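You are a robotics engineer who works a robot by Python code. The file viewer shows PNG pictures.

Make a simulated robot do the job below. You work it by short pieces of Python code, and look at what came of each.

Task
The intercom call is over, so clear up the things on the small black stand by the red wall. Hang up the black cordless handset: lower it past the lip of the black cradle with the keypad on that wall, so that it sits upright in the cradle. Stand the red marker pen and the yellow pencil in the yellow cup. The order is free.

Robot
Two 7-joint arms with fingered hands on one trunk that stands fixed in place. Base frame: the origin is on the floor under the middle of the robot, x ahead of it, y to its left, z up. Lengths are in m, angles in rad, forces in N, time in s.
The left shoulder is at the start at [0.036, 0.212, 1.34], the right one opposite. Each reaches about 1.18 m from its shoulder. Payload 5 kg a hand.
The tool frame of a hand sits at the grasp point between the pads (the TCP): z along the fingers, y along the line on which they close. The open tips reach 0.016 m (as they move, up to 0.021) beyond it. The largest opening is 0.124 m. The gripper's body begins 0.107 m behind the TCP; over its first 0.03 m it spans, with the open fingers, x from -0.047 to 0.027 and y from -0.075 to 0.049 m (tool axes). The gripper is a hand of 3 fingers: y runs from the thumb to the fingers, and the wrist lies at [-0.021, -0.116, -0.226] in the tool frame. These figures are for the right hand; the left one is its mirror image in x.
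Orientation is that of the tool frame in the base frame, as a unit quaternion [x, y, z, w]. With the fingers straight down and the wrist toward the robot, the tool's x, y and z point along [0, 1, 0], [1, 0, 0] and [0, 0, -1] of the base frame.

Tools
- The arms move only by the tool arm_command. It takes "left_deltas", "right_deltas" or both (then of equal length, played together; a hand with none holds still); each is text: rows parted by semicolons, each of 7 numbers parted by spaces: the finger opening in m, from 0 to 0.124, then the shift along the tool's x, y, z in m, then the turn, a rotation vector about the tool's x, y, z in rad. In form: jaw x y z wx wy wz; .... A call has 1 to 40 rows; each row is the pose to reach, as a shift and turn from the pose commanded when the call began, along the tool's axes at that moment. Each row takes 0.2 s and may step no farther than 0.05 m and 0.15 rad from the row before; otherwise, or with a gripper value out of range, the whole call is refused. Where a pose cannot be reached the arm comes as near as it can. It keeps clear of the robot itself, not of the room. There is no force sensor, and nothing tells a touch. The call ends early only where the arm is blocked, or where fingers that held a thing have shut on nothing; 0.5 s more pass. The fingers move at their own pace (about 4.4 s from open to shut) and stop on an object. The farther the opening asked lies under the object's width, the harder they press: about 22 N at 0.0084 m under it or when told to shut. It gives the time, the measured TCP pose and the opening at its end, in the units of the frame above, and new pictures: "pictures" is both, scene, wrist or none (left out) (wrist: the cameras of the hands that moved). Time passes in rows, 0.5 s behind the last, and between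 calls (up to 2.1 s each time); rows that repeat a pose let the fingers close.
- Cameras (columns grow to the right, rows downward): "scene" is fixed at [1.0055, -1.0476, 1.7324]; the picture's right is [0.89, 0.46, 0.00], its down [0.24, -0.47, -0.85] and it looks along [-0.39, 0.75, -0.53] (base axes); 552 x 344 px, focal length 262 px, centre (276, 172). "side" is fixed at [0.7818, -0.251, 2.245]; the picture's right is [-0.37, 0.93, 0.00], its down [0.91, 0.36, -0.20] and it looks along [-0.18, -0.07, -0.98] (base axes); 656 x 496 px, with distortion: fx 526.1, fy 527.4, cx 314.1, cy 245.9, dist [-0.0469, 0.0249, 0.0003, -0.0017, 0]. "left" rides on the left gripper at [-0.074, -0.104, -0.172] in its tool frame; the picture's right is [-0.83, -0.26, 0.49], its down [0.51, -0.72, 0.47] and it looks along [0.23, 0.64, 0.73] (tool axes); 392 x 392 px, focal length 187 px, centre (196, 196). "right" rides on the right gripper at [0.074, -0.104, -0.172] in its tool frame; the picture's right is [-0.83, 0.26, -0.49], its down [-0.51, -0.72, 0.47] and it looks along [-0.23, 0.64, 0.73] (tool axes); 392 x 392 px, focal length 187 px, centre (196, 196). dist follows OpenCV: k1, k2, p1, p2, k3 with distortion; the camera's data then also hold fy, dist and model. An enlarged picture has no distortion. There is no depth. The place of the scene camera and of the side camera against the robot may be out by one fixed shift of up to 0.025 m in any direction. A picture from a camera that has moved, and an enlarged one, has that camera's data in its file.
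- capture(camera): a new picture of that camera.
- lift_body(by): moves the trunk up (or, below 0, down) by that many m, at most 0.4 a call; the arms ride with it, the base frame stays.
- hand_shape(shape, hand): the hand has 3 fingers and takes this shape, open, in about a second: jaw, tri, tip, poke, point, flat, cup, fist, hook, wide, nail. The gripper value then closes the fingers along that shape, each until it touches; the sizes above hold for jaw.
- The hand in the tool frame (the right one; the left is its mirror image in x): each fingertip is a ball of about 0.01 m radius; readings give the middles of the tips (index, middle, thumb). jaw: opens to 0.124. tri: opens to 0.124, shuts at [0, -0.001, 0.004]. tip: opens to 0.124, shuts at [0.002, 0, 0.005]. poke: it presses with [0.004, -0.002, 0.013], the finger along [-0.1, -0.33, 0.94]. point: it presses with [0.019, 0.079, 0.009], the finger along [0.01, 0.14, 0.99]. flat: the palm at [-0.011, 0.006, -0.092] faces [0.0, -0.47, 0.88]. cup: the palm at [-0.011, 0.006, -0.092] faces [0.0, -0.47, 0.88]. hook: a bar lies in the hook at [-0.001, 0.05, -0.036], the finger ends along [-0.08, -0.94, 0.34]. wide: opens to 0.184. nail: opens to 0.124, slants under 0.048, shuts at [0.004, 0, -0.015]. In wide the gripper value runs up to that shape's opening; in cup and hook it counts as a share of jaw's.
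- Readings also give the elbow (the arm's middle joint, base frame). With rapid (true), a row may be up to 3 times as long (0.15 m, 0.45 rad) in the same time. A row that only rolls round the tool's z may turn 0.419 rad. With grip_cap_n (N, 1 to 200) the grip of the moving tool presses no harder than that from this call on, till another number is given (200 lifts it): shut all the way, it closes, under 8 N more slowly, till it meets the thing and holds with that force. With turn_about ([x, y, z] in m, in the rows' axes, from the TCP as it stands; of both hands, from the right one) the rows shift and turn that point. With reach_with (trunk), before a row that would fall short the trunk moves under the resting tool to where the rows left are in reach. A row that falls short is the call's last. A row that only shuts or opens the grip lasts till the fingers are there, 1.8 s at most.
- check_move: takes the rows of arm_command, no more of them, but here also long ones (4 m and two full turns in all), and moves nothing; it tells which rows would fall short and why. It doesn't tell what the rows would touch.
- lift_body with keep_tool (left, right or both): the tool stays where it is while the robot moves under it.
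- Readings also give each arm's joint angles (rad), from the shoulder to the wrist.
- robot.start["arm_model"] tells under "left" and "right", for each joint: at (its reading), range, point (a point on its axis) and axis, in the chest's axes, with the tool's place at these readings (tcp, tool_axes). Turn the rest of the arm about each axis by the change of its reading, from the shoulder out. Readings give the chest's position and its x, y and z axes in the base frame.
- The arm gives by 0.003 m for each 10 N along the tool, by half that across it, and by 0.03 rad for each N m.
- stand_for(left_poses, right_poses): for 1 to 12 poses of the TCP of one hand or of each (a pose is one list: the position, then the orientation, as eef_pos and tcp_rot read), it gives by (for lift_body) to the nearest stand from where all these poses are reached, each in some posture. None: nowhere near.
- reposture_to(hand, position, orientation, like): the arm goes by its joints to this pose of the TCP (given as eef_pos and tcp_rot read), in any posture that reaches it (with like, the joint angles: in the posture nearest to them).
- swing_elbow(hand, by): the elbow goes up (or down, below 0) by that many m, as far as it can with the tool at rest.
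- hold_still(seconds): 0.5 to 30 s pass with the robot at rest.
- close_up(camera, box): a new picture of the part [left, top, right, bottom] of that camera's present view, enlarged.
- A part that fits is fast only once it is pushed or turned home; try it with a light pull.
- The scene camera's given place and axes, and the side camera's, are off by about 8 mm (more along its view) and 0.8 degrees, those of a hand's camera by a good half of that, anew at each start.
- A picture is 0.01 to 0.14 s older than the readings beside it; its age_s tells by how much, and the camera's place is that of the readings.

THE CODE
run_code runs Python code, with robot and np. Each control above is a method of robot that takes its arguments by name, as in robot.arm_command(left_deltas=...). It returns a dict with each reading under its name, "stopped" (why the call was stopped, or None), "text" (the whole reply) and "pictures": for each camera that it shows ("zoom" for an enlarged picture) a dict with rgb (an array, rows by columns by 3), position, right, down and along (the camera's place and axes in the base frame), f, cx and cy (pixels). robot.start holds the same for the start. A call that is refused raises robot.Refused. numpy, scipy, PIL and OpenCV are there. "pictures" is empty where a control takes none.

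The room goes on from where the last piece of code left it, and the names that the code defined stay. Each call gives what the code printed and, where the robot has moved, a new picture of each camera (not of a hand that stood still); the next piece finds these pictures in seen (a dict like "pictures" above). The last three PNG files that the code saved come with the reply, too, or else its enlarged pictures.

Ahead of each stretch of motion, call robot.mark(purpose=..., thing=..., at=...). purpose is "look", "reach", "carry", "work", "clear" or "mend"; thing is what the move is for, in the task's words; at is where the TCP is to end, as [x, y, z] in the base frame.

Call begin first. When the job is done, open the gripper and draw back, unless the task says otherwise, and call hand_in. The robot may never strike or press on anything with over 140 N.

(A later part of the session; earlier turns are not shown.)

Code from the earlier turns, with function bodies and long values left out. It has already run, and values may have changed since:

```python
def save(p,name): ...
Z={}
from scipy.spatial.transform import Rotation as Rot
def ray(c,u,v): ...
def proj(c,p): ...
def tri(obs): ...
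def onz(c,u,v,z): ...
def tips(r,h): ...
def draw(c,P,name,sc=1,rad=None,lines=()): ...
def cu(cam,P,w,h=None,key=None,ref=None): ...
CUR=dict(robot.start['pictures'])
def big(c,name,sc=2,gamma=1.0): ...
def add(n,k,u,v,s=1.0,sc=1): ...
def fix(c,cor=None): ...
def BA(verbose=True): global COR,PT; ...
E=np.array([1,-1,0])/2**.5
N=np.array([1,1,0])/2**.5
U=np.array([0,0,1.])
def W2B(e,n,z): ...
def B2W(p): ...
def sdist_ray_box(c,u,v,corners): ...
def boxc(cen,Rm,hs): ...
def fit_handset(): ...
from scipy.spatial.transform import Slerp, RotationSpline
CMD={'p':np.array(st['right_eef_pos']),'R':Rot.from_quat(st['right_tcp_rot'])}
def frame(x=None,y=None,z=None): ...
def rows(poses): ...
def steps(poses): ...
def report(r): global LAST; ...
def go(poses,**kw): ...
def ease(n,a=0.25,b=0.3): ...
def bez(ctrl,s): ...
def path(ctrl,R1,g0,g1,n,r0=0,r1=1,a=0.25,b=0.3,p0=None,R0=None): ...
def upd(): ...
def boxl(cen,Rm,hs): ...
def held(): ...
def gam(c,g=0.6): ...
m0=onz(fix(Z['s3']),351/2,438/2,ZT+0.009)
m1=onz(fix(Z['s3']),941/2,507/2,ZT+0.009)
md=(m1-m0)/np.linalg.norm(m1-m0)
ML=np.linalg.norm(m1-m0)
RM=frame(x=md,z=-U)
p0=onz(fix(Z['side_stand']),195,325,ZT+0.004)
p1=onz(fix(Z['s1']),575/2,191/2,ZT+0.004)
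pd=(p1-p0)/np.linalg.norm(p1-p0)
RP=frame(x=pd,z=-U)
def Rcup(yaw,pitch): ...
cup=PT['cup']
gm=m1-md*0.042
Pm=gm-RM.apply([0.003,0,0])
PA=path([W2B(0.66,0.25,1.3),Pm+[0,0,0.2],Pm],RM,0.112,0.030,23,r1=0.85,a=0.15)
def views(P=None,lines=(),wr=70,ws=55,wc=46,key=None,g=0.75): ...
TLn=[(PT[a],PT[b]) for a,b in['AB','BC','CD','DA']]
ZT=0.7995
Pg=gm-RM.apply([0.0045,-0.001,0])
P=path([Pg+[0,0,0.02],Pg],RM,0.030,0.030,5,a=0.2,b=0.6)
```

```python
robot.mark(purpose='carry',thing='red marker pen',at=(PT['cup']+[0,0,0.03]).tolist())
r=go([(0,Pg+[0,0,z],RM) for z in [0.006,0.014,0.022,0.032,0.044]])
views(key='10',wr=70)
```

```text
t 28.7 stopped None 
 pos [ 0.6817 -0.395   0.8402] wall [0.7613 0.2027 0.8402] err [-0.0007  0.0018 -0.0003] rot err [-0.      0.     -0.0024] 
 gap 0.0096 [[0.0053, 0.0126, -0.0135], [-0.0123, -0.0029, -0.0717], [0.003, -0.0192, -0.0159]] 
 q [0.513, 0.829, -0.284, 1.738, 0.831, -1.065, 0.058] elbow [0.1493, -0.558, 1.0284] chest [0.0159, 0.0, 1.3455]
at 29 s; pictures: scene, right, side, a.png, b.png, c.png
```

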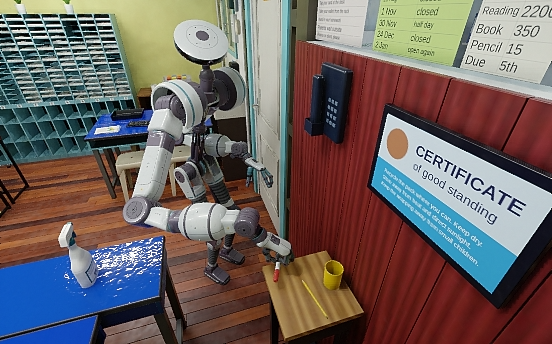

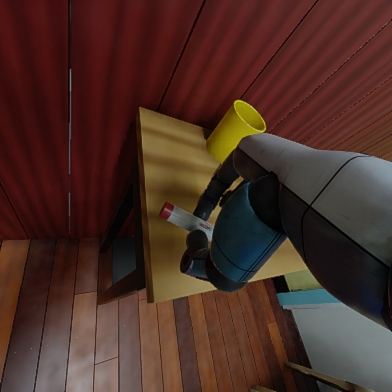

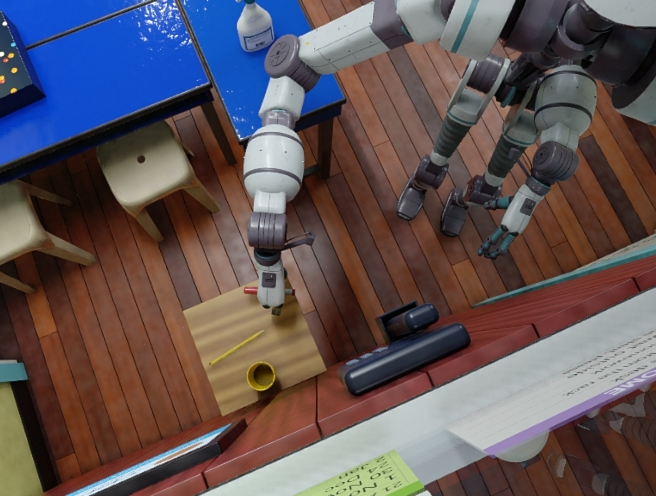

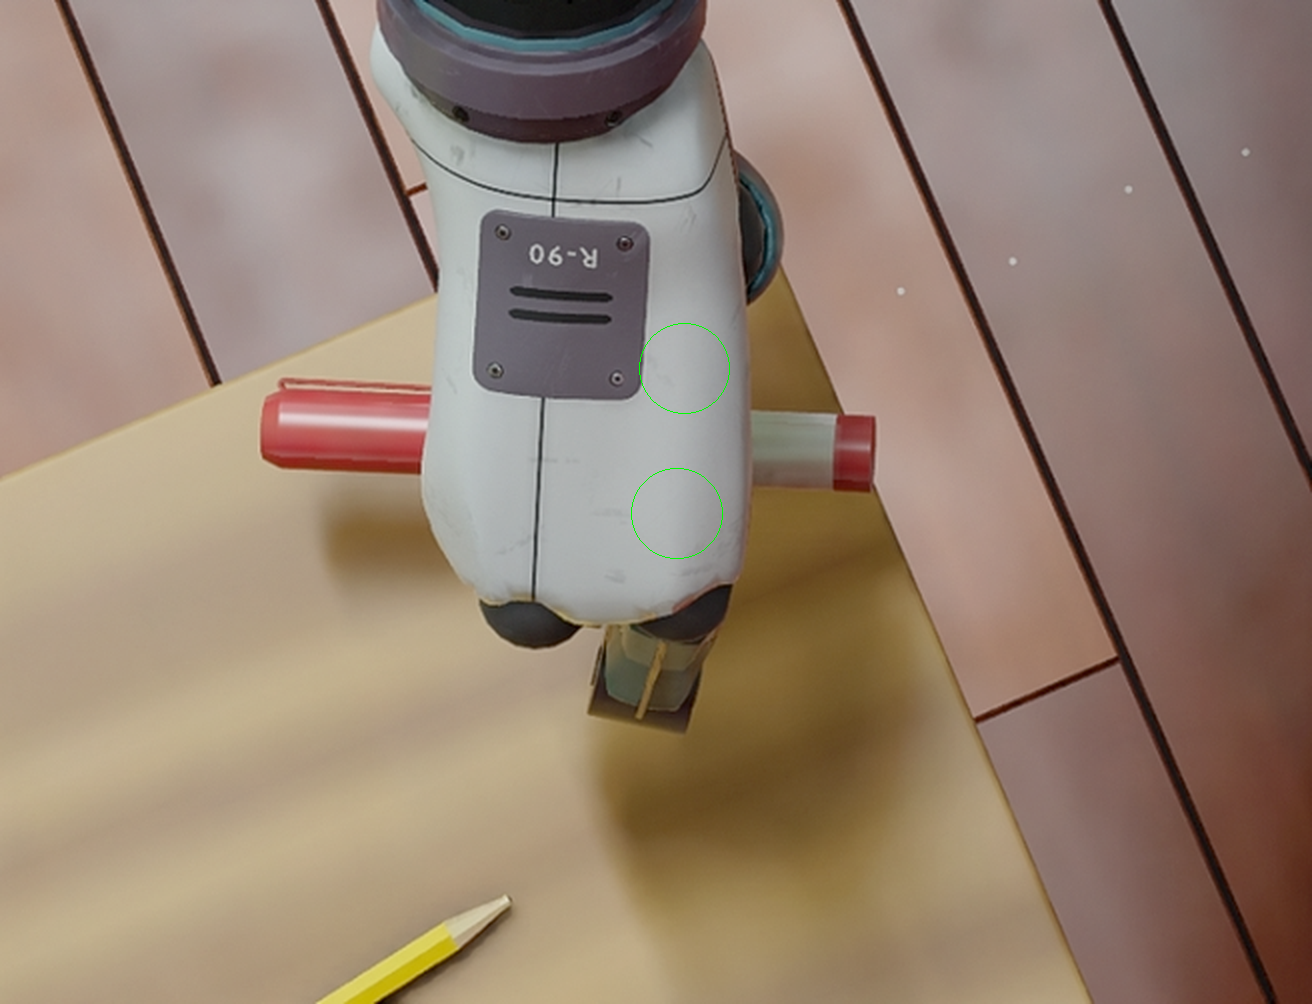

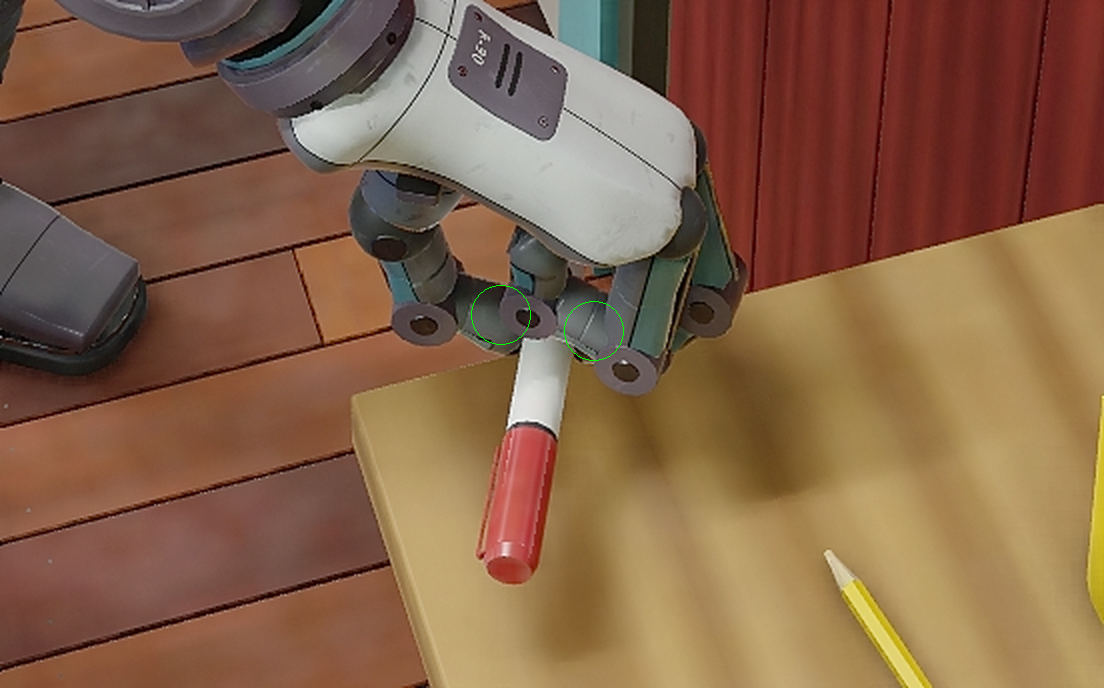

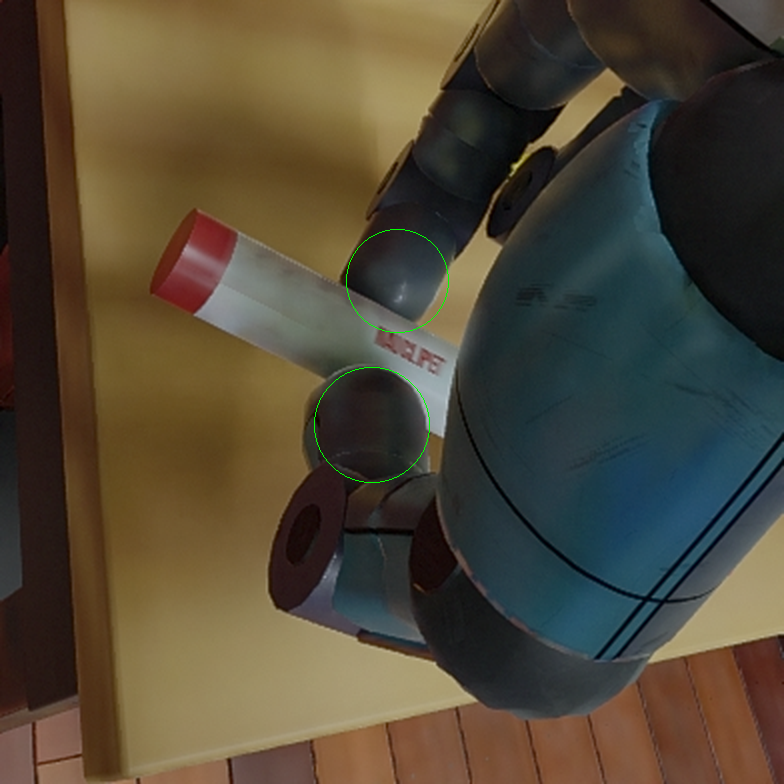

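```python
def pose(): return np.array(LAST['right_eef_pos']),Rot.from_quat(LAST['right_tcp_rot'])
pg,Rg=pose()
a,ea=tri([(fix(Z['s10']),262/2,429/2),(fix(Z['c10']),508/2,568/2)]); b,eb=tri([(fix(Z['s10']),875/2,453/2),(fix(Z['r10']),173/2,250/2)])
lo_t=CMD['R'].inv().apply(a-CMD['p']); hi_t=CMD['R'].inv().apply(b-CMD['p']); print(lo_t,hi_t,ea,eb)
cup=PT['cup']
RC=Rcup(45,18)
hov=cup-0.008*N+0.022*U-RC.apply(lo_t)
P=path([CMD['p']+[0,0,0.12],hov-0.09*N-0.04*E+0.04*U,hov],RC,0,0,16,r0=0.05,r1=0.95)
print(steps(P).max(0))
low=np.array([p+Rr.apply(lo_t) for g,p,Rr in P]);
print(np.c_[np.linalg.norm((low-cup)[:,:2],axis=1),low[:,2]].T)
c=robot.check_move(right_deltas=rows(P));print(c['text'])
d=np.linalg.norm((low-cup)[:,:2],axis=1)
assert 'every row' in c['text'] and np.all((d>0.06)|(low[:,2]>0.908)) and abs(lo_t[0]+0.09)<0.01
robot.mark(purpose='carry',thing='red marker pen',at=(hov-0.085*U).tolist())
r=go(P)
def pen():
    pg,Rg=pose(); return [(pg+Rg.apply(lo_t),pg+Rg.apply(hi_t))]
def circ(c,r,n=24): 
    q=[c+r*np.array([np.cos(t),np.sin(t),0]) for t in np.linspace(0,2*np.pi,n+1)]; return list(zip(q[:-1],q[1:]))
views(P=cup+0.05*U,lines=pen()+circ(cup,0.037),key='11',wr=100,wc=55)
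```

```text
[-0.0868  0.0041 -0.011 ] [ 0.0489 -0.006  -0.0118] [[0.0, -0.4], [0.6, 0.0]] [[0.1, 0.3], [0.2, 0.1]]
[0.0283 0.1523]
[[0.2253 0.2247 0.2265 0.2258 0.2194 0.2076 0.1909 0.1701 0.1457 0.1183 0.0883 0.0586 0.0348 0.0187 0.0106 0.008 ]
 [0.855  0.8656 0.878  0.8931 0.9081 0.9201 0.929  0.9348 0.9375 0.9371 0.9337 0.9276 0.9208 0.9154 0.9125 0.9114]]
every row is in reach
right fingertips at the last pose, as now bent (base frame): [[0.911, -0.343, 1.001], [0.858, -0.374, 1.001], [0.887, -0.322, 0.998]]
Traceback (most recent call last):
  File "code22", line 17, in <module>
    r=go(P)
  File "code9", line 33, in go
    r=robot.arm_command(right_deltas=rows(poses),**kw)
Refused: row 5 steps farther than a row can; nothing moved
at 29 s; pictures: scene, side
```

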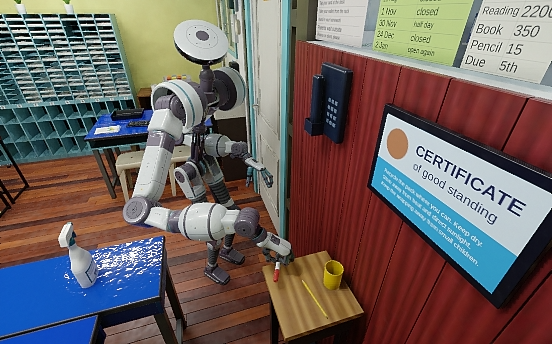

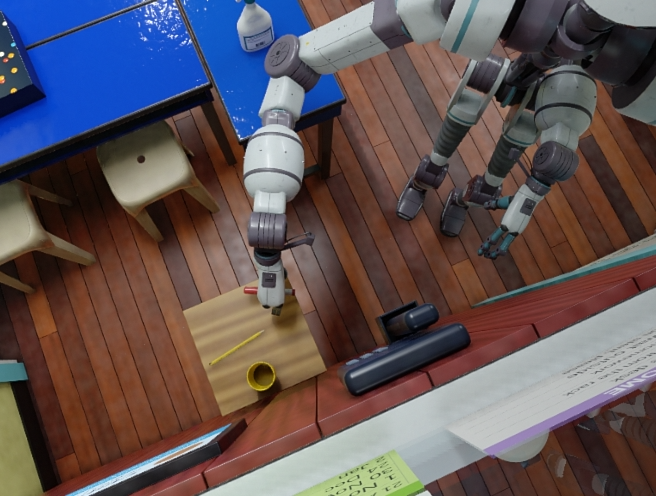

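```python
P=path([CMD['p']+[0,0,0.12],hov-0.09*N-0.04*E+0.04*U,hov],RC,0,0,18,r0=0.03,r1=0.97)
print(steps(P).max(0))
r=go(P)
def pen():
    pg,Rg=pose(); return [(pg+Rg.apply(lo_t),pg+Rg.apply(hi_t))]
def circ(c,r,n=24): 
    q=[c+r*np.array([np.cos(t),np.sin(t),0]) for t in np.linspace(0,2*np.pi,n+1)]; return list(zip(q[:-1],q[1:]))
views(P=cup+0.06*U-0.02*N,lines=pen()+circ(cup,0.037),key='11',wr=100,wc=55)
```

```text
[0.0251 0.1292]
t 32.7 stopped None 
 pos [ 0.9097 -0.3248  0.9913] wall [0.8729 0.4136 0.9913] err [-0.0008  0.0005  0.0007] rot err [ 0.0009 -0.0023  0.0003] 
 gap 0.0096 [[0.0053, 0.0126, -0.0135], [-0.0123, -0.0029, -0.0717], [0.003, -0.0192, -0.0159]] 
 q [0.675, 0.225, 0.141, 1.482, 0.62, -0.656, 0.93] elbow [0.2513, -0.3219, 0.9253] chest [0.0163, -0.0001, 1.3452]
at 33 s; pictures: scene, right, side, a.png, b.png, c.png
```

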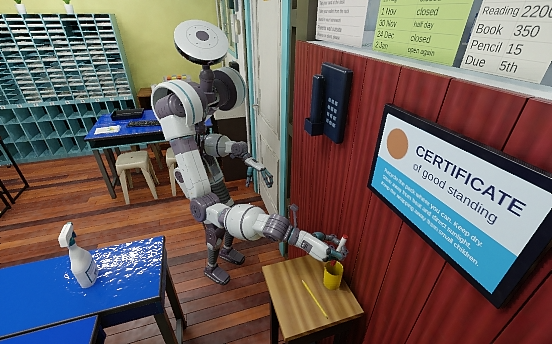

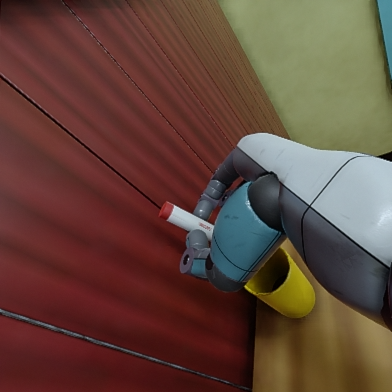

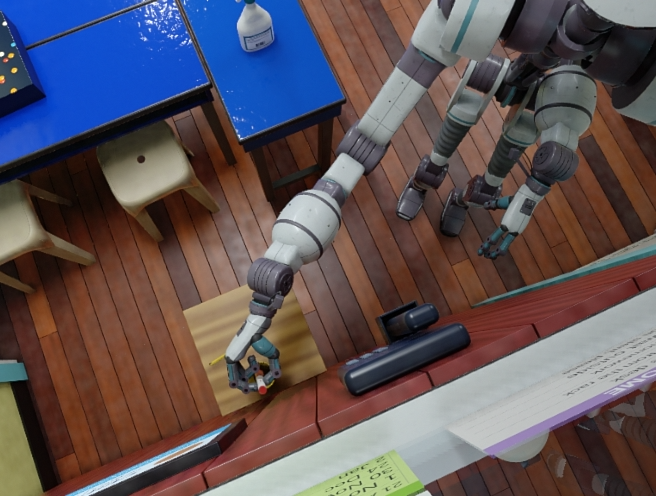

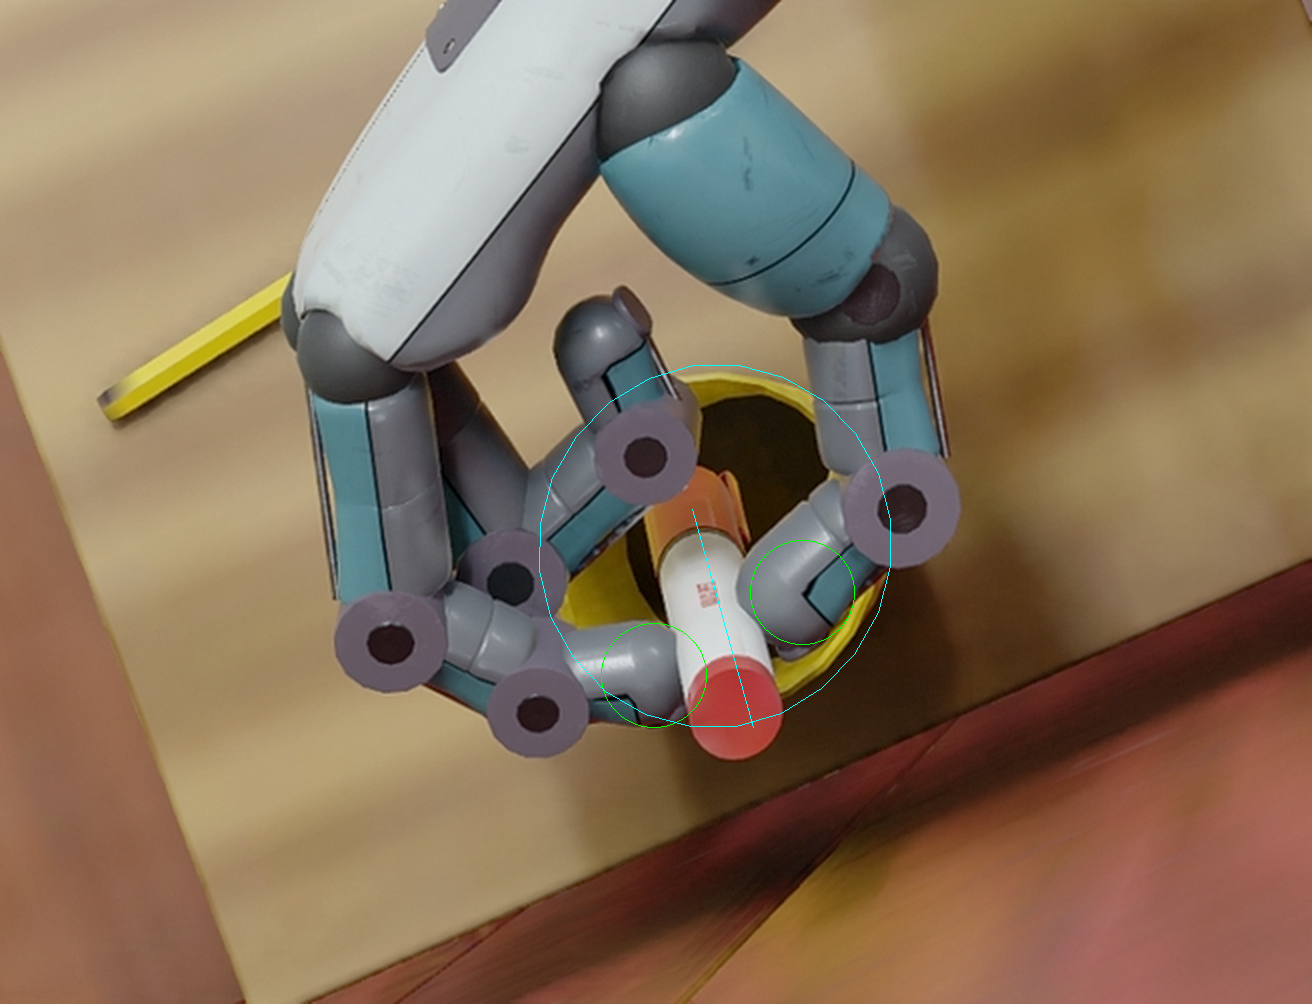

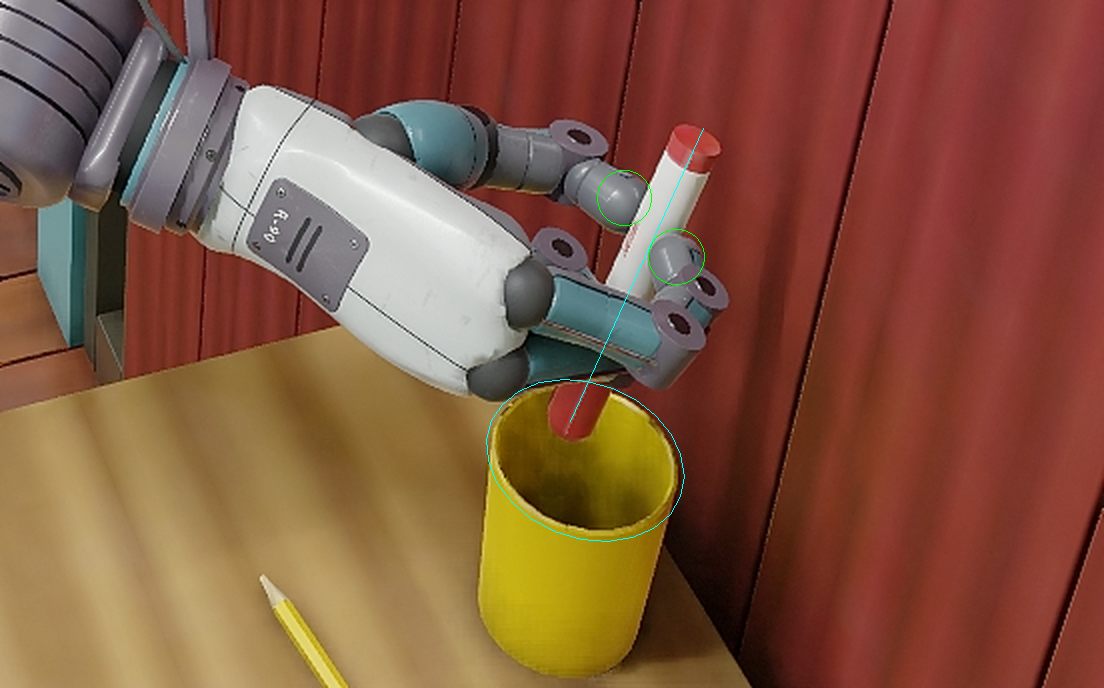

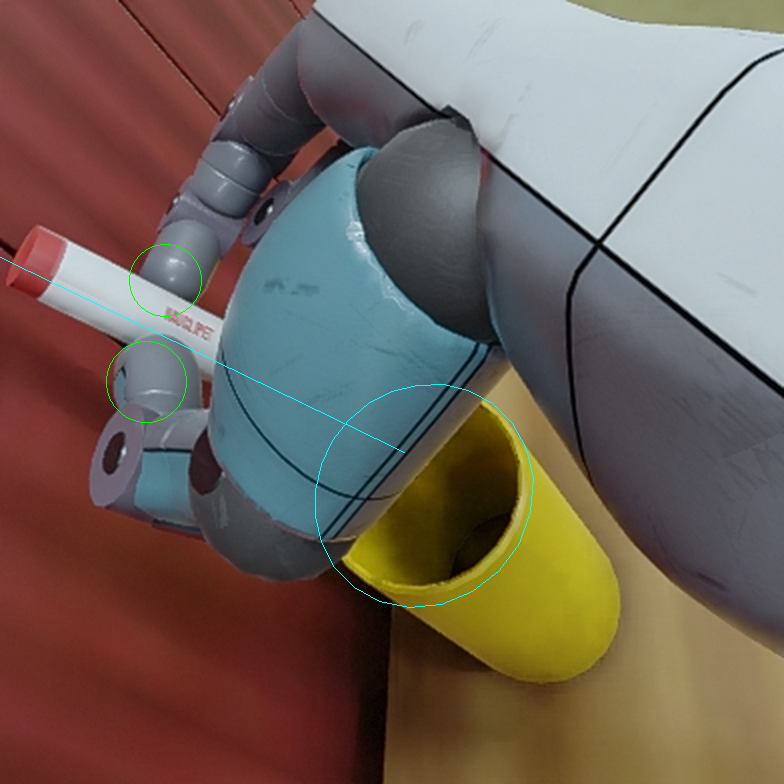

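```python
RC2=Rcup(45,20)
ins=cup-0.015*N-RC2.apply(lo_t); ins[2]=0.921
P=path([CMD['p']-0.035*U-0.002*N,ins],RC2,0,0,7,b=0.5)
robot.mark(purpose='carry',thing='red marker pen',at=ins.tolist())
r=go(P)
robot.mark(purpose='clear',thing='red marker pen',at=ins.tolist())
r=go([(0.036,ins,RC2)])
views(P=cup+0.01*U-0.02*N,lines=circ(cup,0.035),key='12',wr=100,wc=55)
```

```text
t 34.3 stopped None 
 pos [ 0.9068 -0.3284  0.9201] wall [0.8734 0.409  0.9201] err [-0.0007 -0.0001 -0.0009] rot err [-0.0004 -0.0006 -0.0044] 
 gap 0.0096 [[0.0053, 0.0126, -0.0135], [-0.0123, -0.0029, -0.0717], [0.003, -0.0192, -0.0159]] 
 q [0.641, 0.241, 0.108, 1.381, 0.689, -0.546, 0.841] elbow [0.2359, -0.329, 0.921] chest [0.0162, -0.0001, 1.3452]
t 35.9 stopped None 
 pos [ 0.9067 -0.3286  0.9206] wall [0.8735 0.4088 0.9206] err [-0.0008 -0.0003 -0.0004] rot err [ 0.001   0.0026 -0.0044] 
 gap 0.0361 [[0.0032, 0.0283, -0.0153], [-0.0133, -0.0047, -0.0581], [0.0028, -0.029, -0.0164]] 
 q [0.641, 0.241, 0.108, 1.382, 0.689, -0.548, 0.843] elbow [0.2359, -0.329, 0.921] chest [0.0162, -0.0001, 1.3452]
at 36 s; pictures: scene, right, side, a.png, b.png, c.png
```

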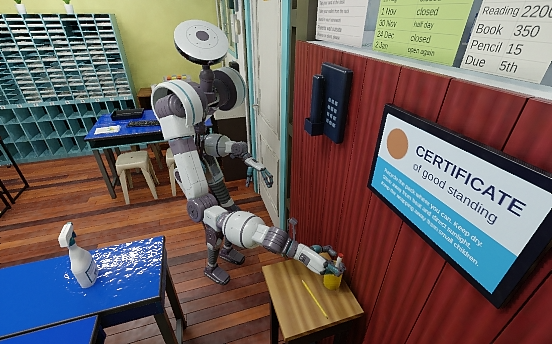

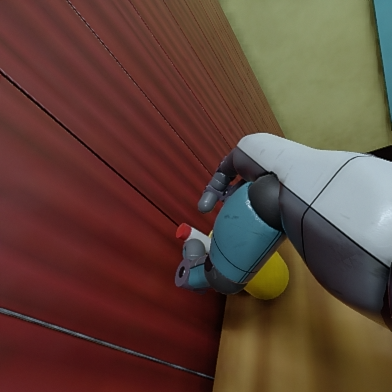

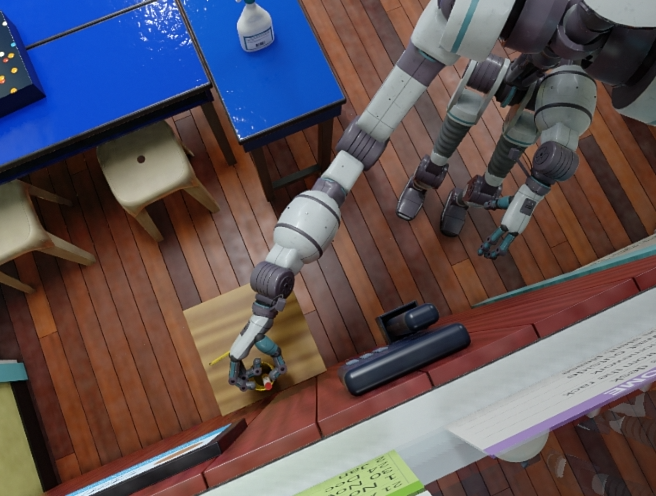

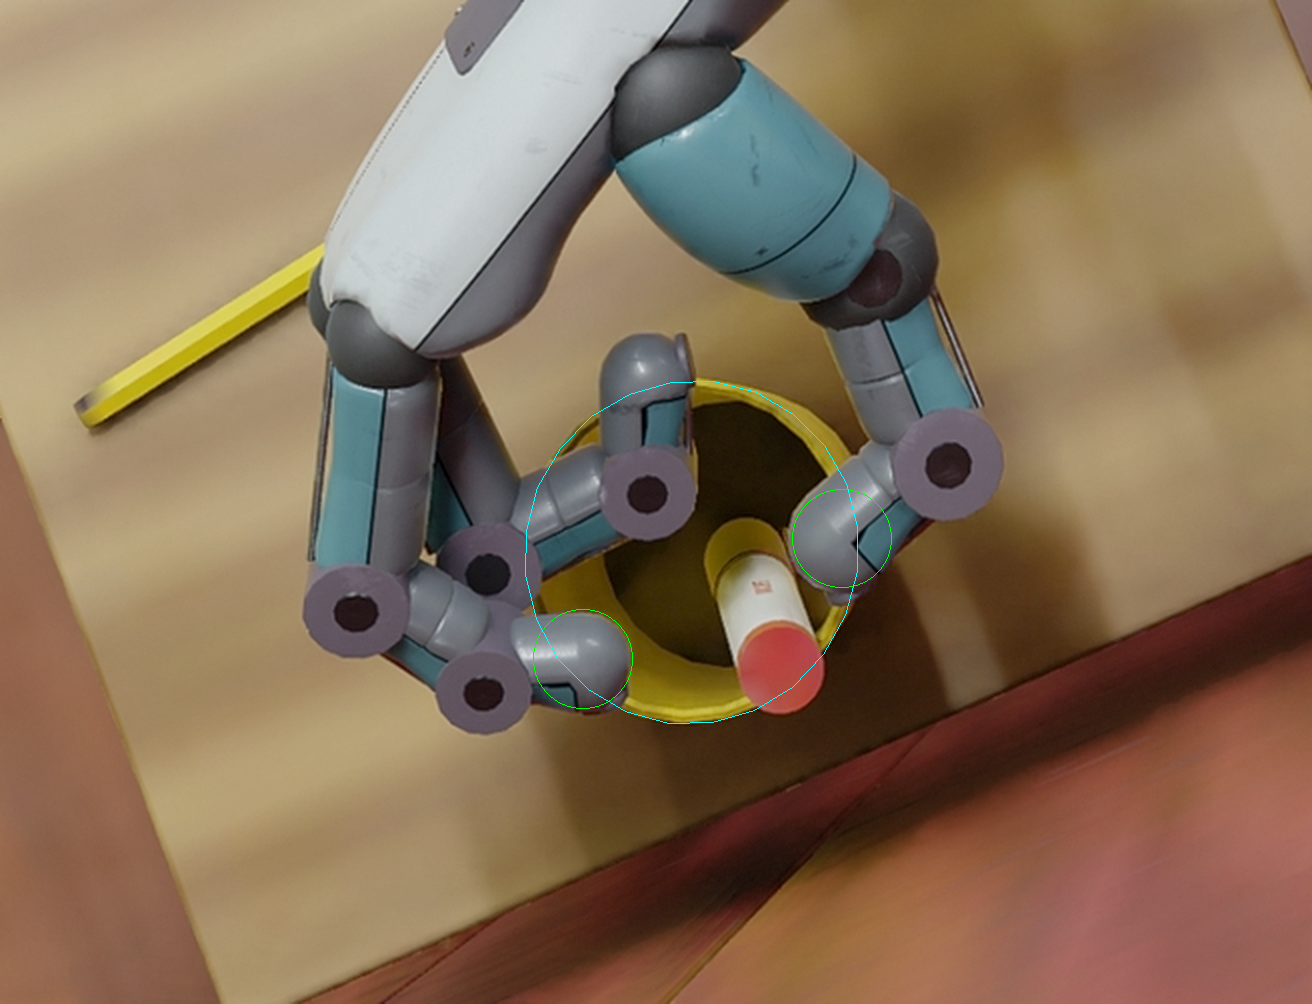

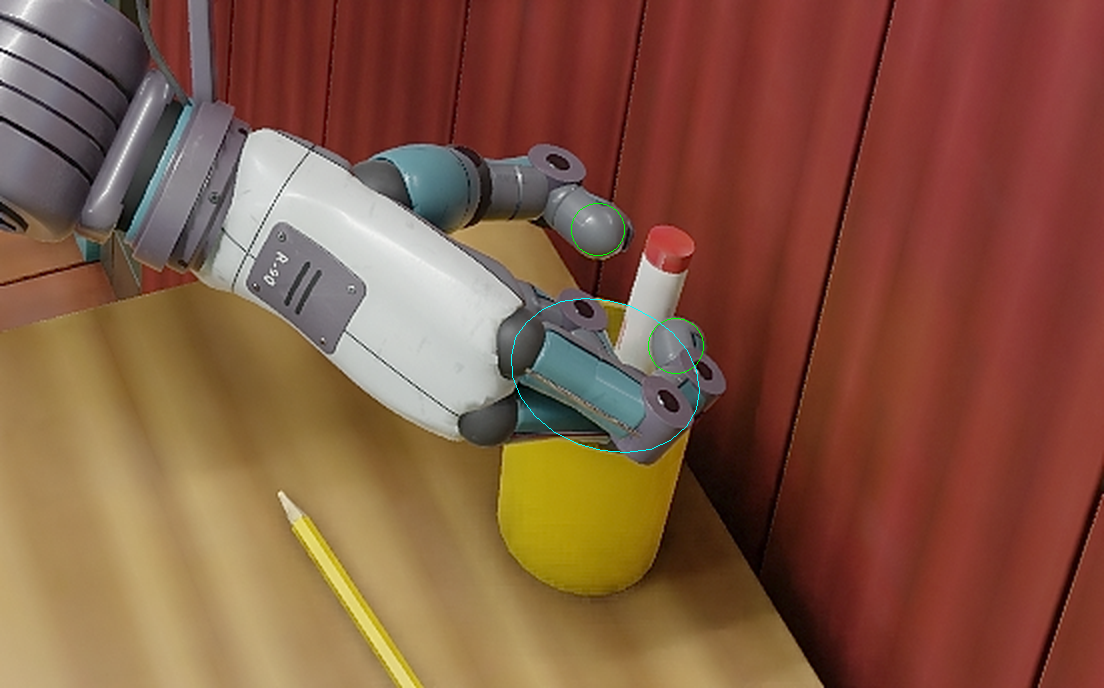

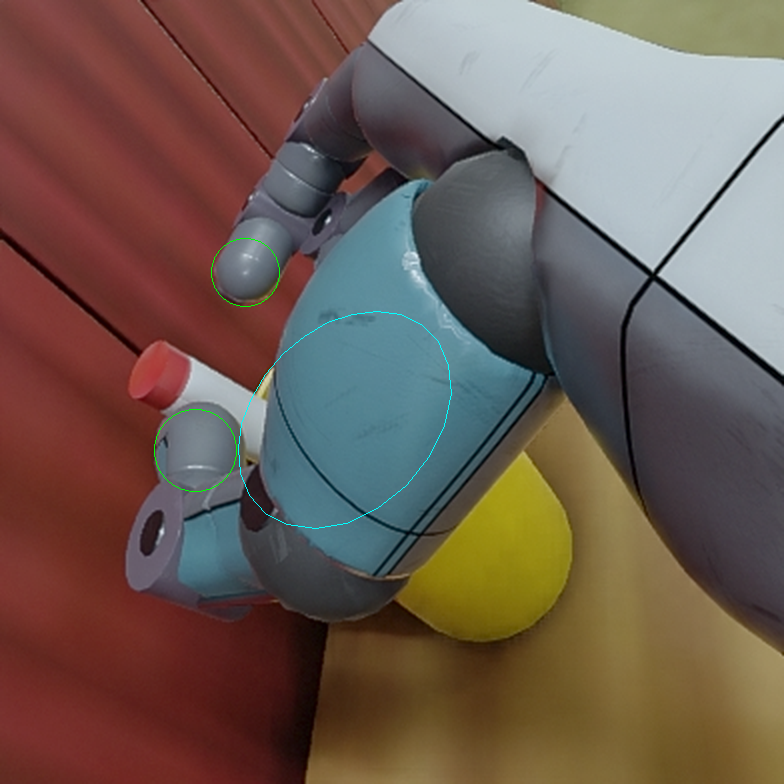

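```python
def tool_pts(key,uv,p,Rr,zt):
    return np.array([Rr.inv().apply(onz(fix(Z[key]),u/2,v/2,p[2]-zt)-p) for u,v in uv])
print('gap .0285',tool_pts('s8',[(566,747),(664,769),(486,655),(580,668)],Pm,RM,-0.043))
print('mcp',tool_pts('s8',[(520,647),(670,642)],Pm,RM,-0.085))
print('gap .01',tool_pts('s9',[(584,709),(682,731)],Pg,RM,-0.043))
print('cup r',np.linalg.norm(onz(fix(Z['s1']),356/2,737/2,cup[2])-onz(fix(Z['s1']),691/2,737/2,cup[2]))/2, np.linalg.norm(onz(fix(Z['s1']),523/2,564/2,cup[2])-onz(fix(Z['s1']),523/2,910/2,cup[2]))/2)
p0=onz(fix(Z['s11']),104/2,409/2,0.803); p1=onz(fix(Z['s1']),575/2,191/2,0.803)
pa=onz(fix(Z['s1']),516/2,228/2,0.803)
pd=(pa-p0)/np.linalg.norm(pa-p0); print(p0,p1,pa,pd,PT['ptip'],PT['pend'])
print('pencil w',np.linalg.norm(onz(fix(Z['s1']),507/2,214/2,0.803)-onz(fix(Z['s1']),524/2,243/2,0.803)))
kn=np.array([[x,0.071,0] for x in np.linspace(-0.011,0.012,10)])
for s in [0.025,0.03,0.035,0.04,0.09,0.1]:
    o=[]
    for yaw in [0,5,10,15,20]:
        Rr=Rot.from_euler('z',yaw,degrees=True)*frame(x=pd,z=-U)
        p=p1-pd*s-Rr.apply([0.0045,-0.002,0])
        o.append(np.linalg.norm((p+Rr.apply(kn)-cup)[:,:2],axis=1).min()-0.0355)
    print(s,np.round(o,4))
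```

```text
gap .0285 [[-0.0072  0.0679 -0.043 ]
 [ 0.0144  0.0701 -0.043 ]
 [-0.0271  0.0503 -0.043 ]
 [-0.0065  0.0507 -0.043 ]]
mcp [[-0.0157  0.0507 -0.085 ]
 [ 0.0154  0.046  -0.085 ]]
gap .01 [[-0.0057  0.0589 -0.043 ]
 [ 0.0165  0.0612 -0.043 ]]
cup r 0.035045541283896836 0.035161541210831364
[ 0.9231 -0.4941  0.803 ] [ 0.7846 -0.3918  0.803 ] [ 0.7972 -0.4009  0.803 ] [-0.8038  0.5949  0.    ] [ 0.7848 -0.3919  0.8036] [ 0.9242 -0.4933  0.8049]
pencil w 0.007598635158438492
0.025 [-0.0024  0.0013  0.006   0.0115  0.0175]
0.03 [-0.0053 -0.0023  0.0021  0.0073  0.0131]
0.035 [-0.0076 -0.0054 -0.0016  0.0033  0.0089]
0.04 [-0.0091 -0.0079 -0.0049 -0.0005  0.0048]
0.09 [-0.0022 -0.005  -0.0061 -0.0057 -0.0059]
0.1 [ 0.0049  0.0009 -0.0018 -0.0029 -0.0025]
at 36 s; pictures: none, as the robot has not moved
```

```python
kn=np.linspace([-0.0065,0.065,-0.043],[0.0155,0.067,-0.043],10)
for s in [0.025,0.03,0.035,0.04]:
    o=[]
    for yaw in [0,3,5,8,10]:
        Rr=Rot.from_euler('z',yaw,degrees=True)*frame(x=pd,z=-U)
        p=p1-pd*s-Rr.apply([0.0045,-0.0005,0])
        o.append(np.linalg.norm((p+Rr.apply(kn)-cup)[:,:2],axis=1).min()-0.0352)
    print(s,np.round(o,4))
mtop,e=tri([(fix(Z['s12']),781/2,669/2),(fix(Z['c12']),670/2,242/2),(fix(Z['r12']),147/2,371/2)]); mbot=onz(fix(Z['s12']),743/2,553/2,0.806); print(B2W(mtop-cup),mtop,e,B2W(mbot-cup))
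RP=Rot.from_euler('z',4,degrees=True)*frame(x=pd,z=-U)
Pp=p1-pd*0.030-RP.apply([0.0045,-0.0005,0]); Pp[2]=0.7965
def hand_balls(g):
    t=g/2+0.01
    return [([0.005,t,-0.014],0.011),([0.003,-t-0.002,-0.016],0.012),([0.004,t+0.022,-0.017],0.013),([0.004,t+0.038,-0.043],0.013),([0,0.037,-0.087],0.014),([-0.024,0.037,-0.087],0.014),([-0.017,0.038,-0.037],0.015),([-0.014,0.005,-0.04],0.014),([0.004,-t-0.025,-0.023],0.014),([0.004,-0.05,-0.06],0.018)]
def segd(p,a,b):
    t=np.clip((p-a)@(b-a)/((b-a)@(b-a)),0,1);return np.linalg.norm(p-a-t*(b-a))
def cupd(q):
    rr=np.linalg.norm((q-cup)[:2]);dz=max(0,q[2]-cup[2]);return np.hypot(rr-0.034,dz)-0.0012
def clear(P):
    o=[]
    for g,p,Rr in P:
        B=[(p+Rr.apply(c),r) for c,r in hand_balls(g)]
        o.append((min(cupd(q)-r for q,r in B),min(segd(q,mbot,mtop)-0.009-r for q,r in B)))
    return np.round(np.array(o).T,3)
hovp=Pp+[0,0,0.022]-RP.apply([0,0.001,0])
yp=RP.apply([0,1,0])
P=path([CMD['p']+0.05*U-0.05*N,hovp+0.16*U-0.04*yp,hovp+0.05*U-0.012*yp,hovp],RP,0.036,0.017,17,r0=0.12,r1=0.8,a=0.2)
P=[(0.036 if i<4 else max(0.017,0.036-0.004*(i-3)),p,Rr) for i,(g,p,Rr) in enumerate(P)]
print(steps(P).max(0));print(clear(P));print(robot.check_move(right_deltas=rows(P))['text'])
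```

```text
0.025 [0.0066 0.0084 0.0098 0.0122 0.0139]
0.03 [0.0038 0.0053 0.0065 0.0086 0.0102]
0.035 [0.0014 0.0026 0.0036 0.0054 0.0069]
0.04 [-0.0004  0.0003  0.0011  0.0026  0.0039]
[-0.0131  0.0282  0.048 ] [ 0.9033 -0.3197  0.9374] [[-0.4, -0.5], [0.3, 0.2], [-0.6, 0.4]] [-0.0012  0.0049 -0.0834]
[0.0197 0.2377]
[[0.014 0.021 0.031 0.049 0.059 0.069 0.072 0.069 0.057 0.042 0.029 0.02  0.012 0.01  0.008 0.007 0.007]
 [0.007 0.012 0.023 0.043 0.056 0.068 0.075 0.078 0.079 0.073 0.063 0.058 0.053 0.049 0.046 0.044 0.043]]
every row is in reach
right fingertips at the last pose, as now bent (base frame): [[0.823, -0.387, 0.834], [0.82, -0.424, 0.877], [0.794, -0.436, 0.835]]
at 36 s; pictures: scene, side
```

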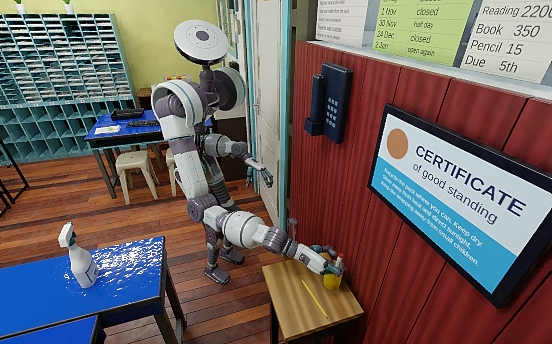

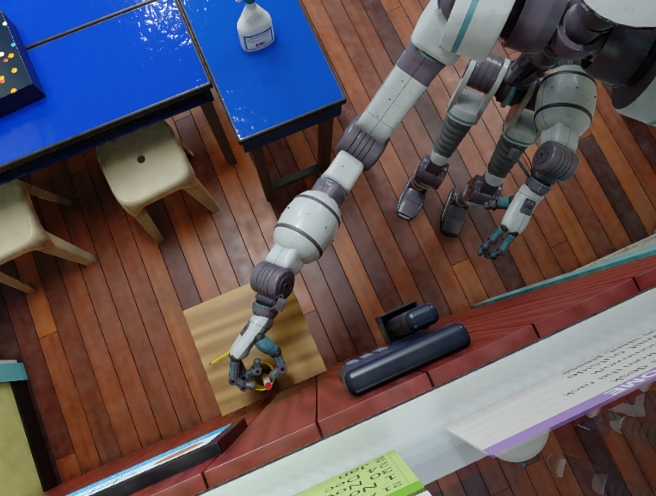

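```python
n=21
pos=bez([CMD['p'],CMD['p']+0.05*U-0.05*N,hovp+0.16*U-0.04*yp,hovp+0.05*U-0.012*yp,hovp],ease(n,0.12,0.3))
sr=np.r_[0,ease(18,0.18,0.18),1,1]
sl=Slerp([0,1],Rot.concatenate([CMD['R'],RP]))
P=[(0.036 if i<5 else max(0.017,0.036-0.004*(i-4)),pos[i],sl(min(1,sr[i]))) for i in range(n)]
cl=clear(P);print(steps(P).max(0));print(cl);c=robot.check_move(right_deltas=rows(P));print(c['text'])
assert steps(P).max(0)[1]<0.148 and cl.min()>0.005 and 'every row' in c['text']
robot.mark(purpose='reach',thing='yellow pencil',at=Pp.tolist())
r=go(P)
views(P=CMD['p']+0.02*U+0.02*yp,lines=circ(cup,0.035)+[(p0,p1)],key='13',wr=60,wc=46)
```

```text
[0.0152 0.1397]
[[0.014 0.022 0.034 0.047 0.055 0.062 0.07  0.072 0.072 0.068 0.059 0.048 0.038 0.029 0.021 0.01  0.009 0.008 0.008 0.007 0.007]
 [0.007 0.013 0.025 0.04  0.052 0.061 0.071 0.079 0.084 0.086 0.086 0.084 0.079 0.071 0.061 0.054 0.049 0.047 0.045 0.044 0.043]]
every row is in reach
right fingertips at the last pose, as now bent (base frame): [[0.823, -0.387, 0.834], [0.82, -0.424, 0.877], [0.794, -0.436, 0.835]]
t 40.5 stopped None 
 pos [ 0.8119 -0.4134  0.8177] wall [0.8664 0.2818 0.8177] err [-0.0004 -0.001  -0.0008] rot err [ 0.0025  0.0014 -0.0042] 
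 gap 0.0172 [[0.0052, 0.0189, -0.0135], [-0.0126, -0.0048, -0.0564], [0.0028, -0.0188, -0.017]] 
 q [1.014, 0.627, -0.457, 0.963, 1.333, -1.267, -1.138] elbow [0.3283, -0.48, 1.069] chest [0.0162, -0.0001, 1.3452]
at 40 s; pictures: scene, right, side, a.png, b.png, c.png
```

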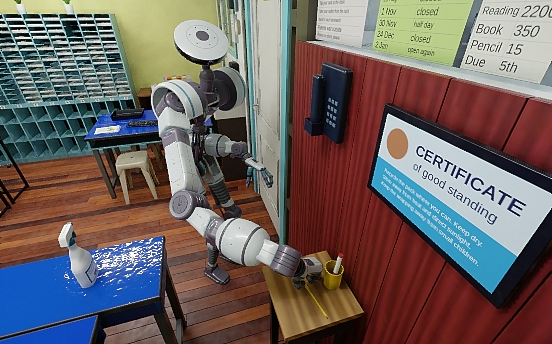

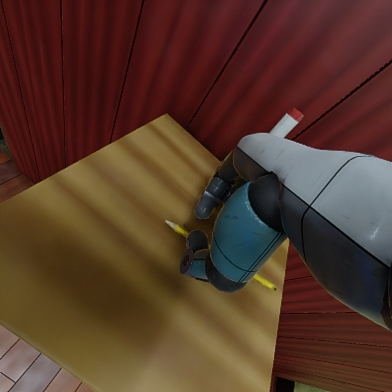

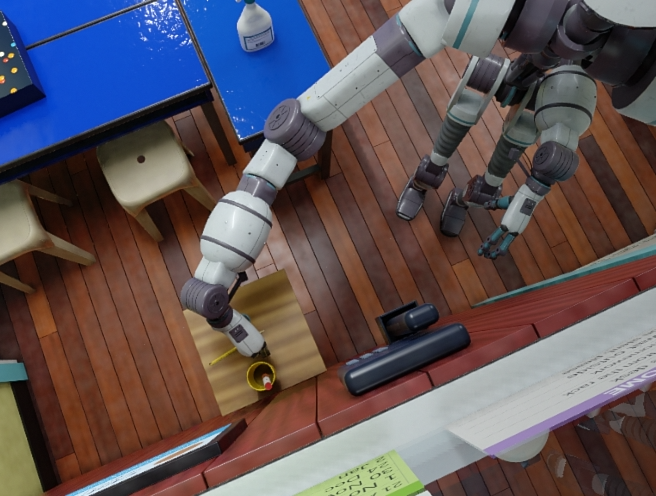

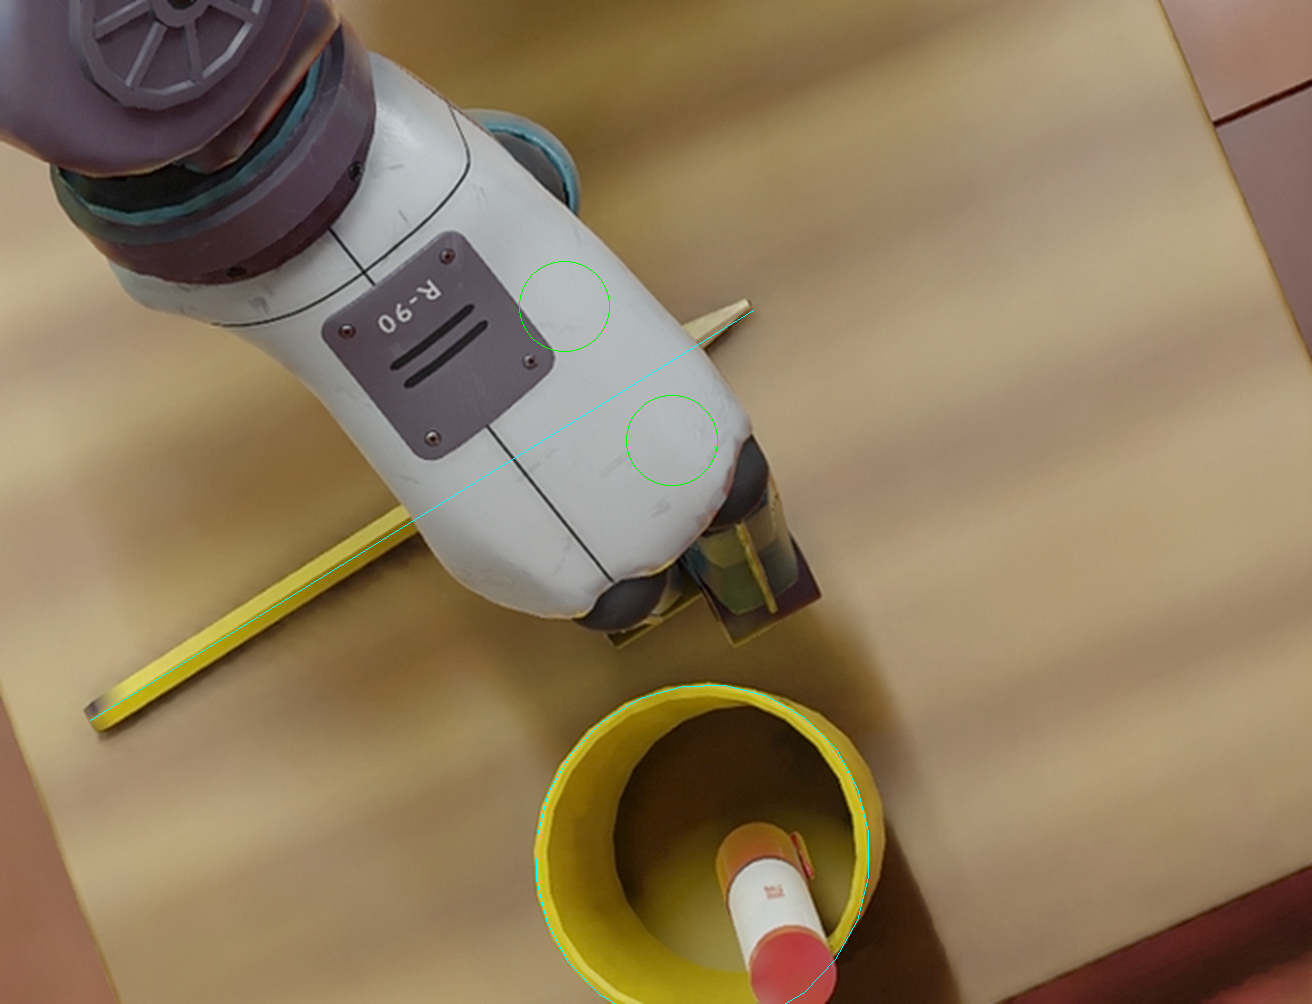

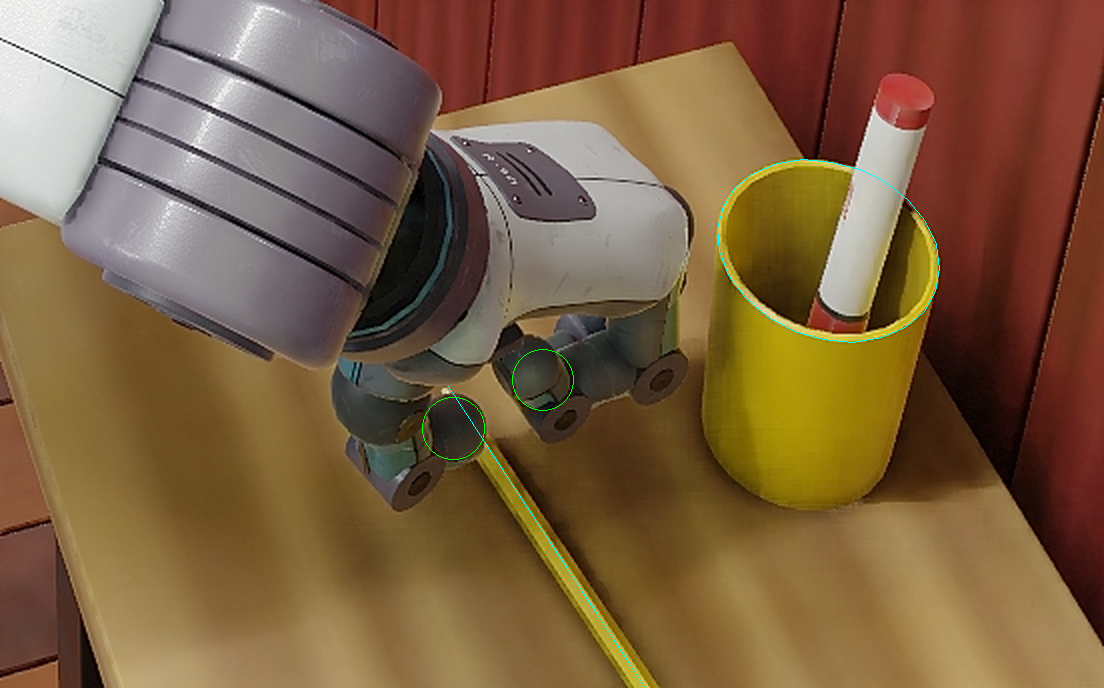

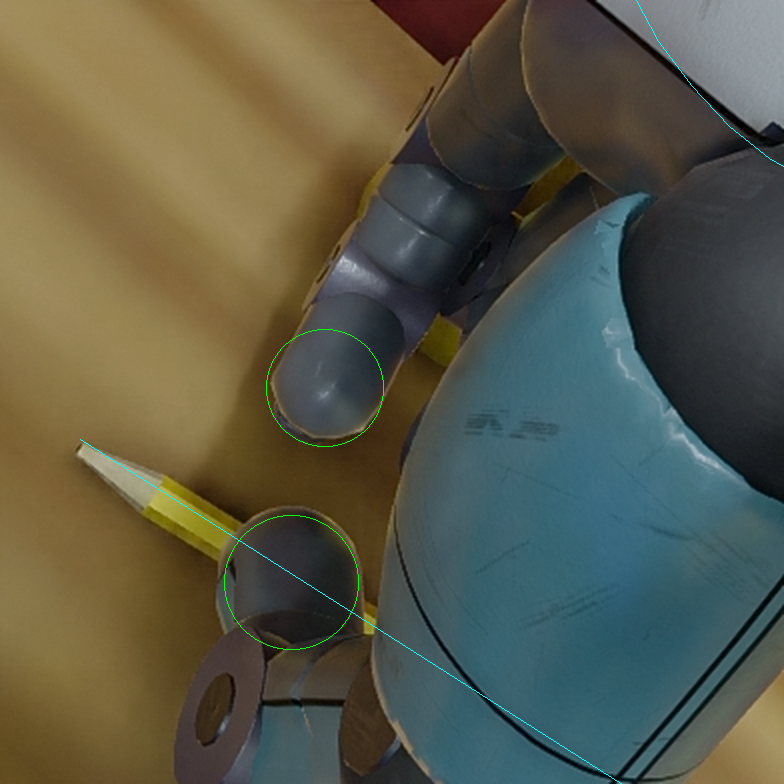

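```python
Pp=hovp.copy();Pp[2]=0.7948
robot.mark(purpose='reach',thing='yellow pencil',at=Pp.tolist())
P=path([Pp],RP,0.017,0.017,4,a=0.2,b=0.6)
r=go(P+[(0.017,Pp,RP),(0,Pp,RP)],grip_cap_n=5)
views(P=CMD['p']+0.01*U,lines=circ(cup,0.035)+[(p0,p1)],key='14',wr=50,wc=46)
```

```text
t 43.1 stopped None 
 pos [ 0.8122 -0.4126  0.7952] wall [0.8661 0.2826 0.7952] err [-0.0001 -0.0002  0.0004] rot err [-0.0006 -0.0019 -0.0017] 
 gap 0.0003 [[0.0075, 0.0089, -0.0141], [-0.0128, -0.0047, -0.0649], [0.0032, -0.0122, -0.0171]] 
 q [1.011, 0.606, -0.456, 0.915, 1.332, -1.244, -1.178] elbow [0.329, -0.4715, 1.066] chest [0.0161, 0.0, 1.3452]
at 43 s; pictures: scene, right, side, a.png, b.png, c.png
```

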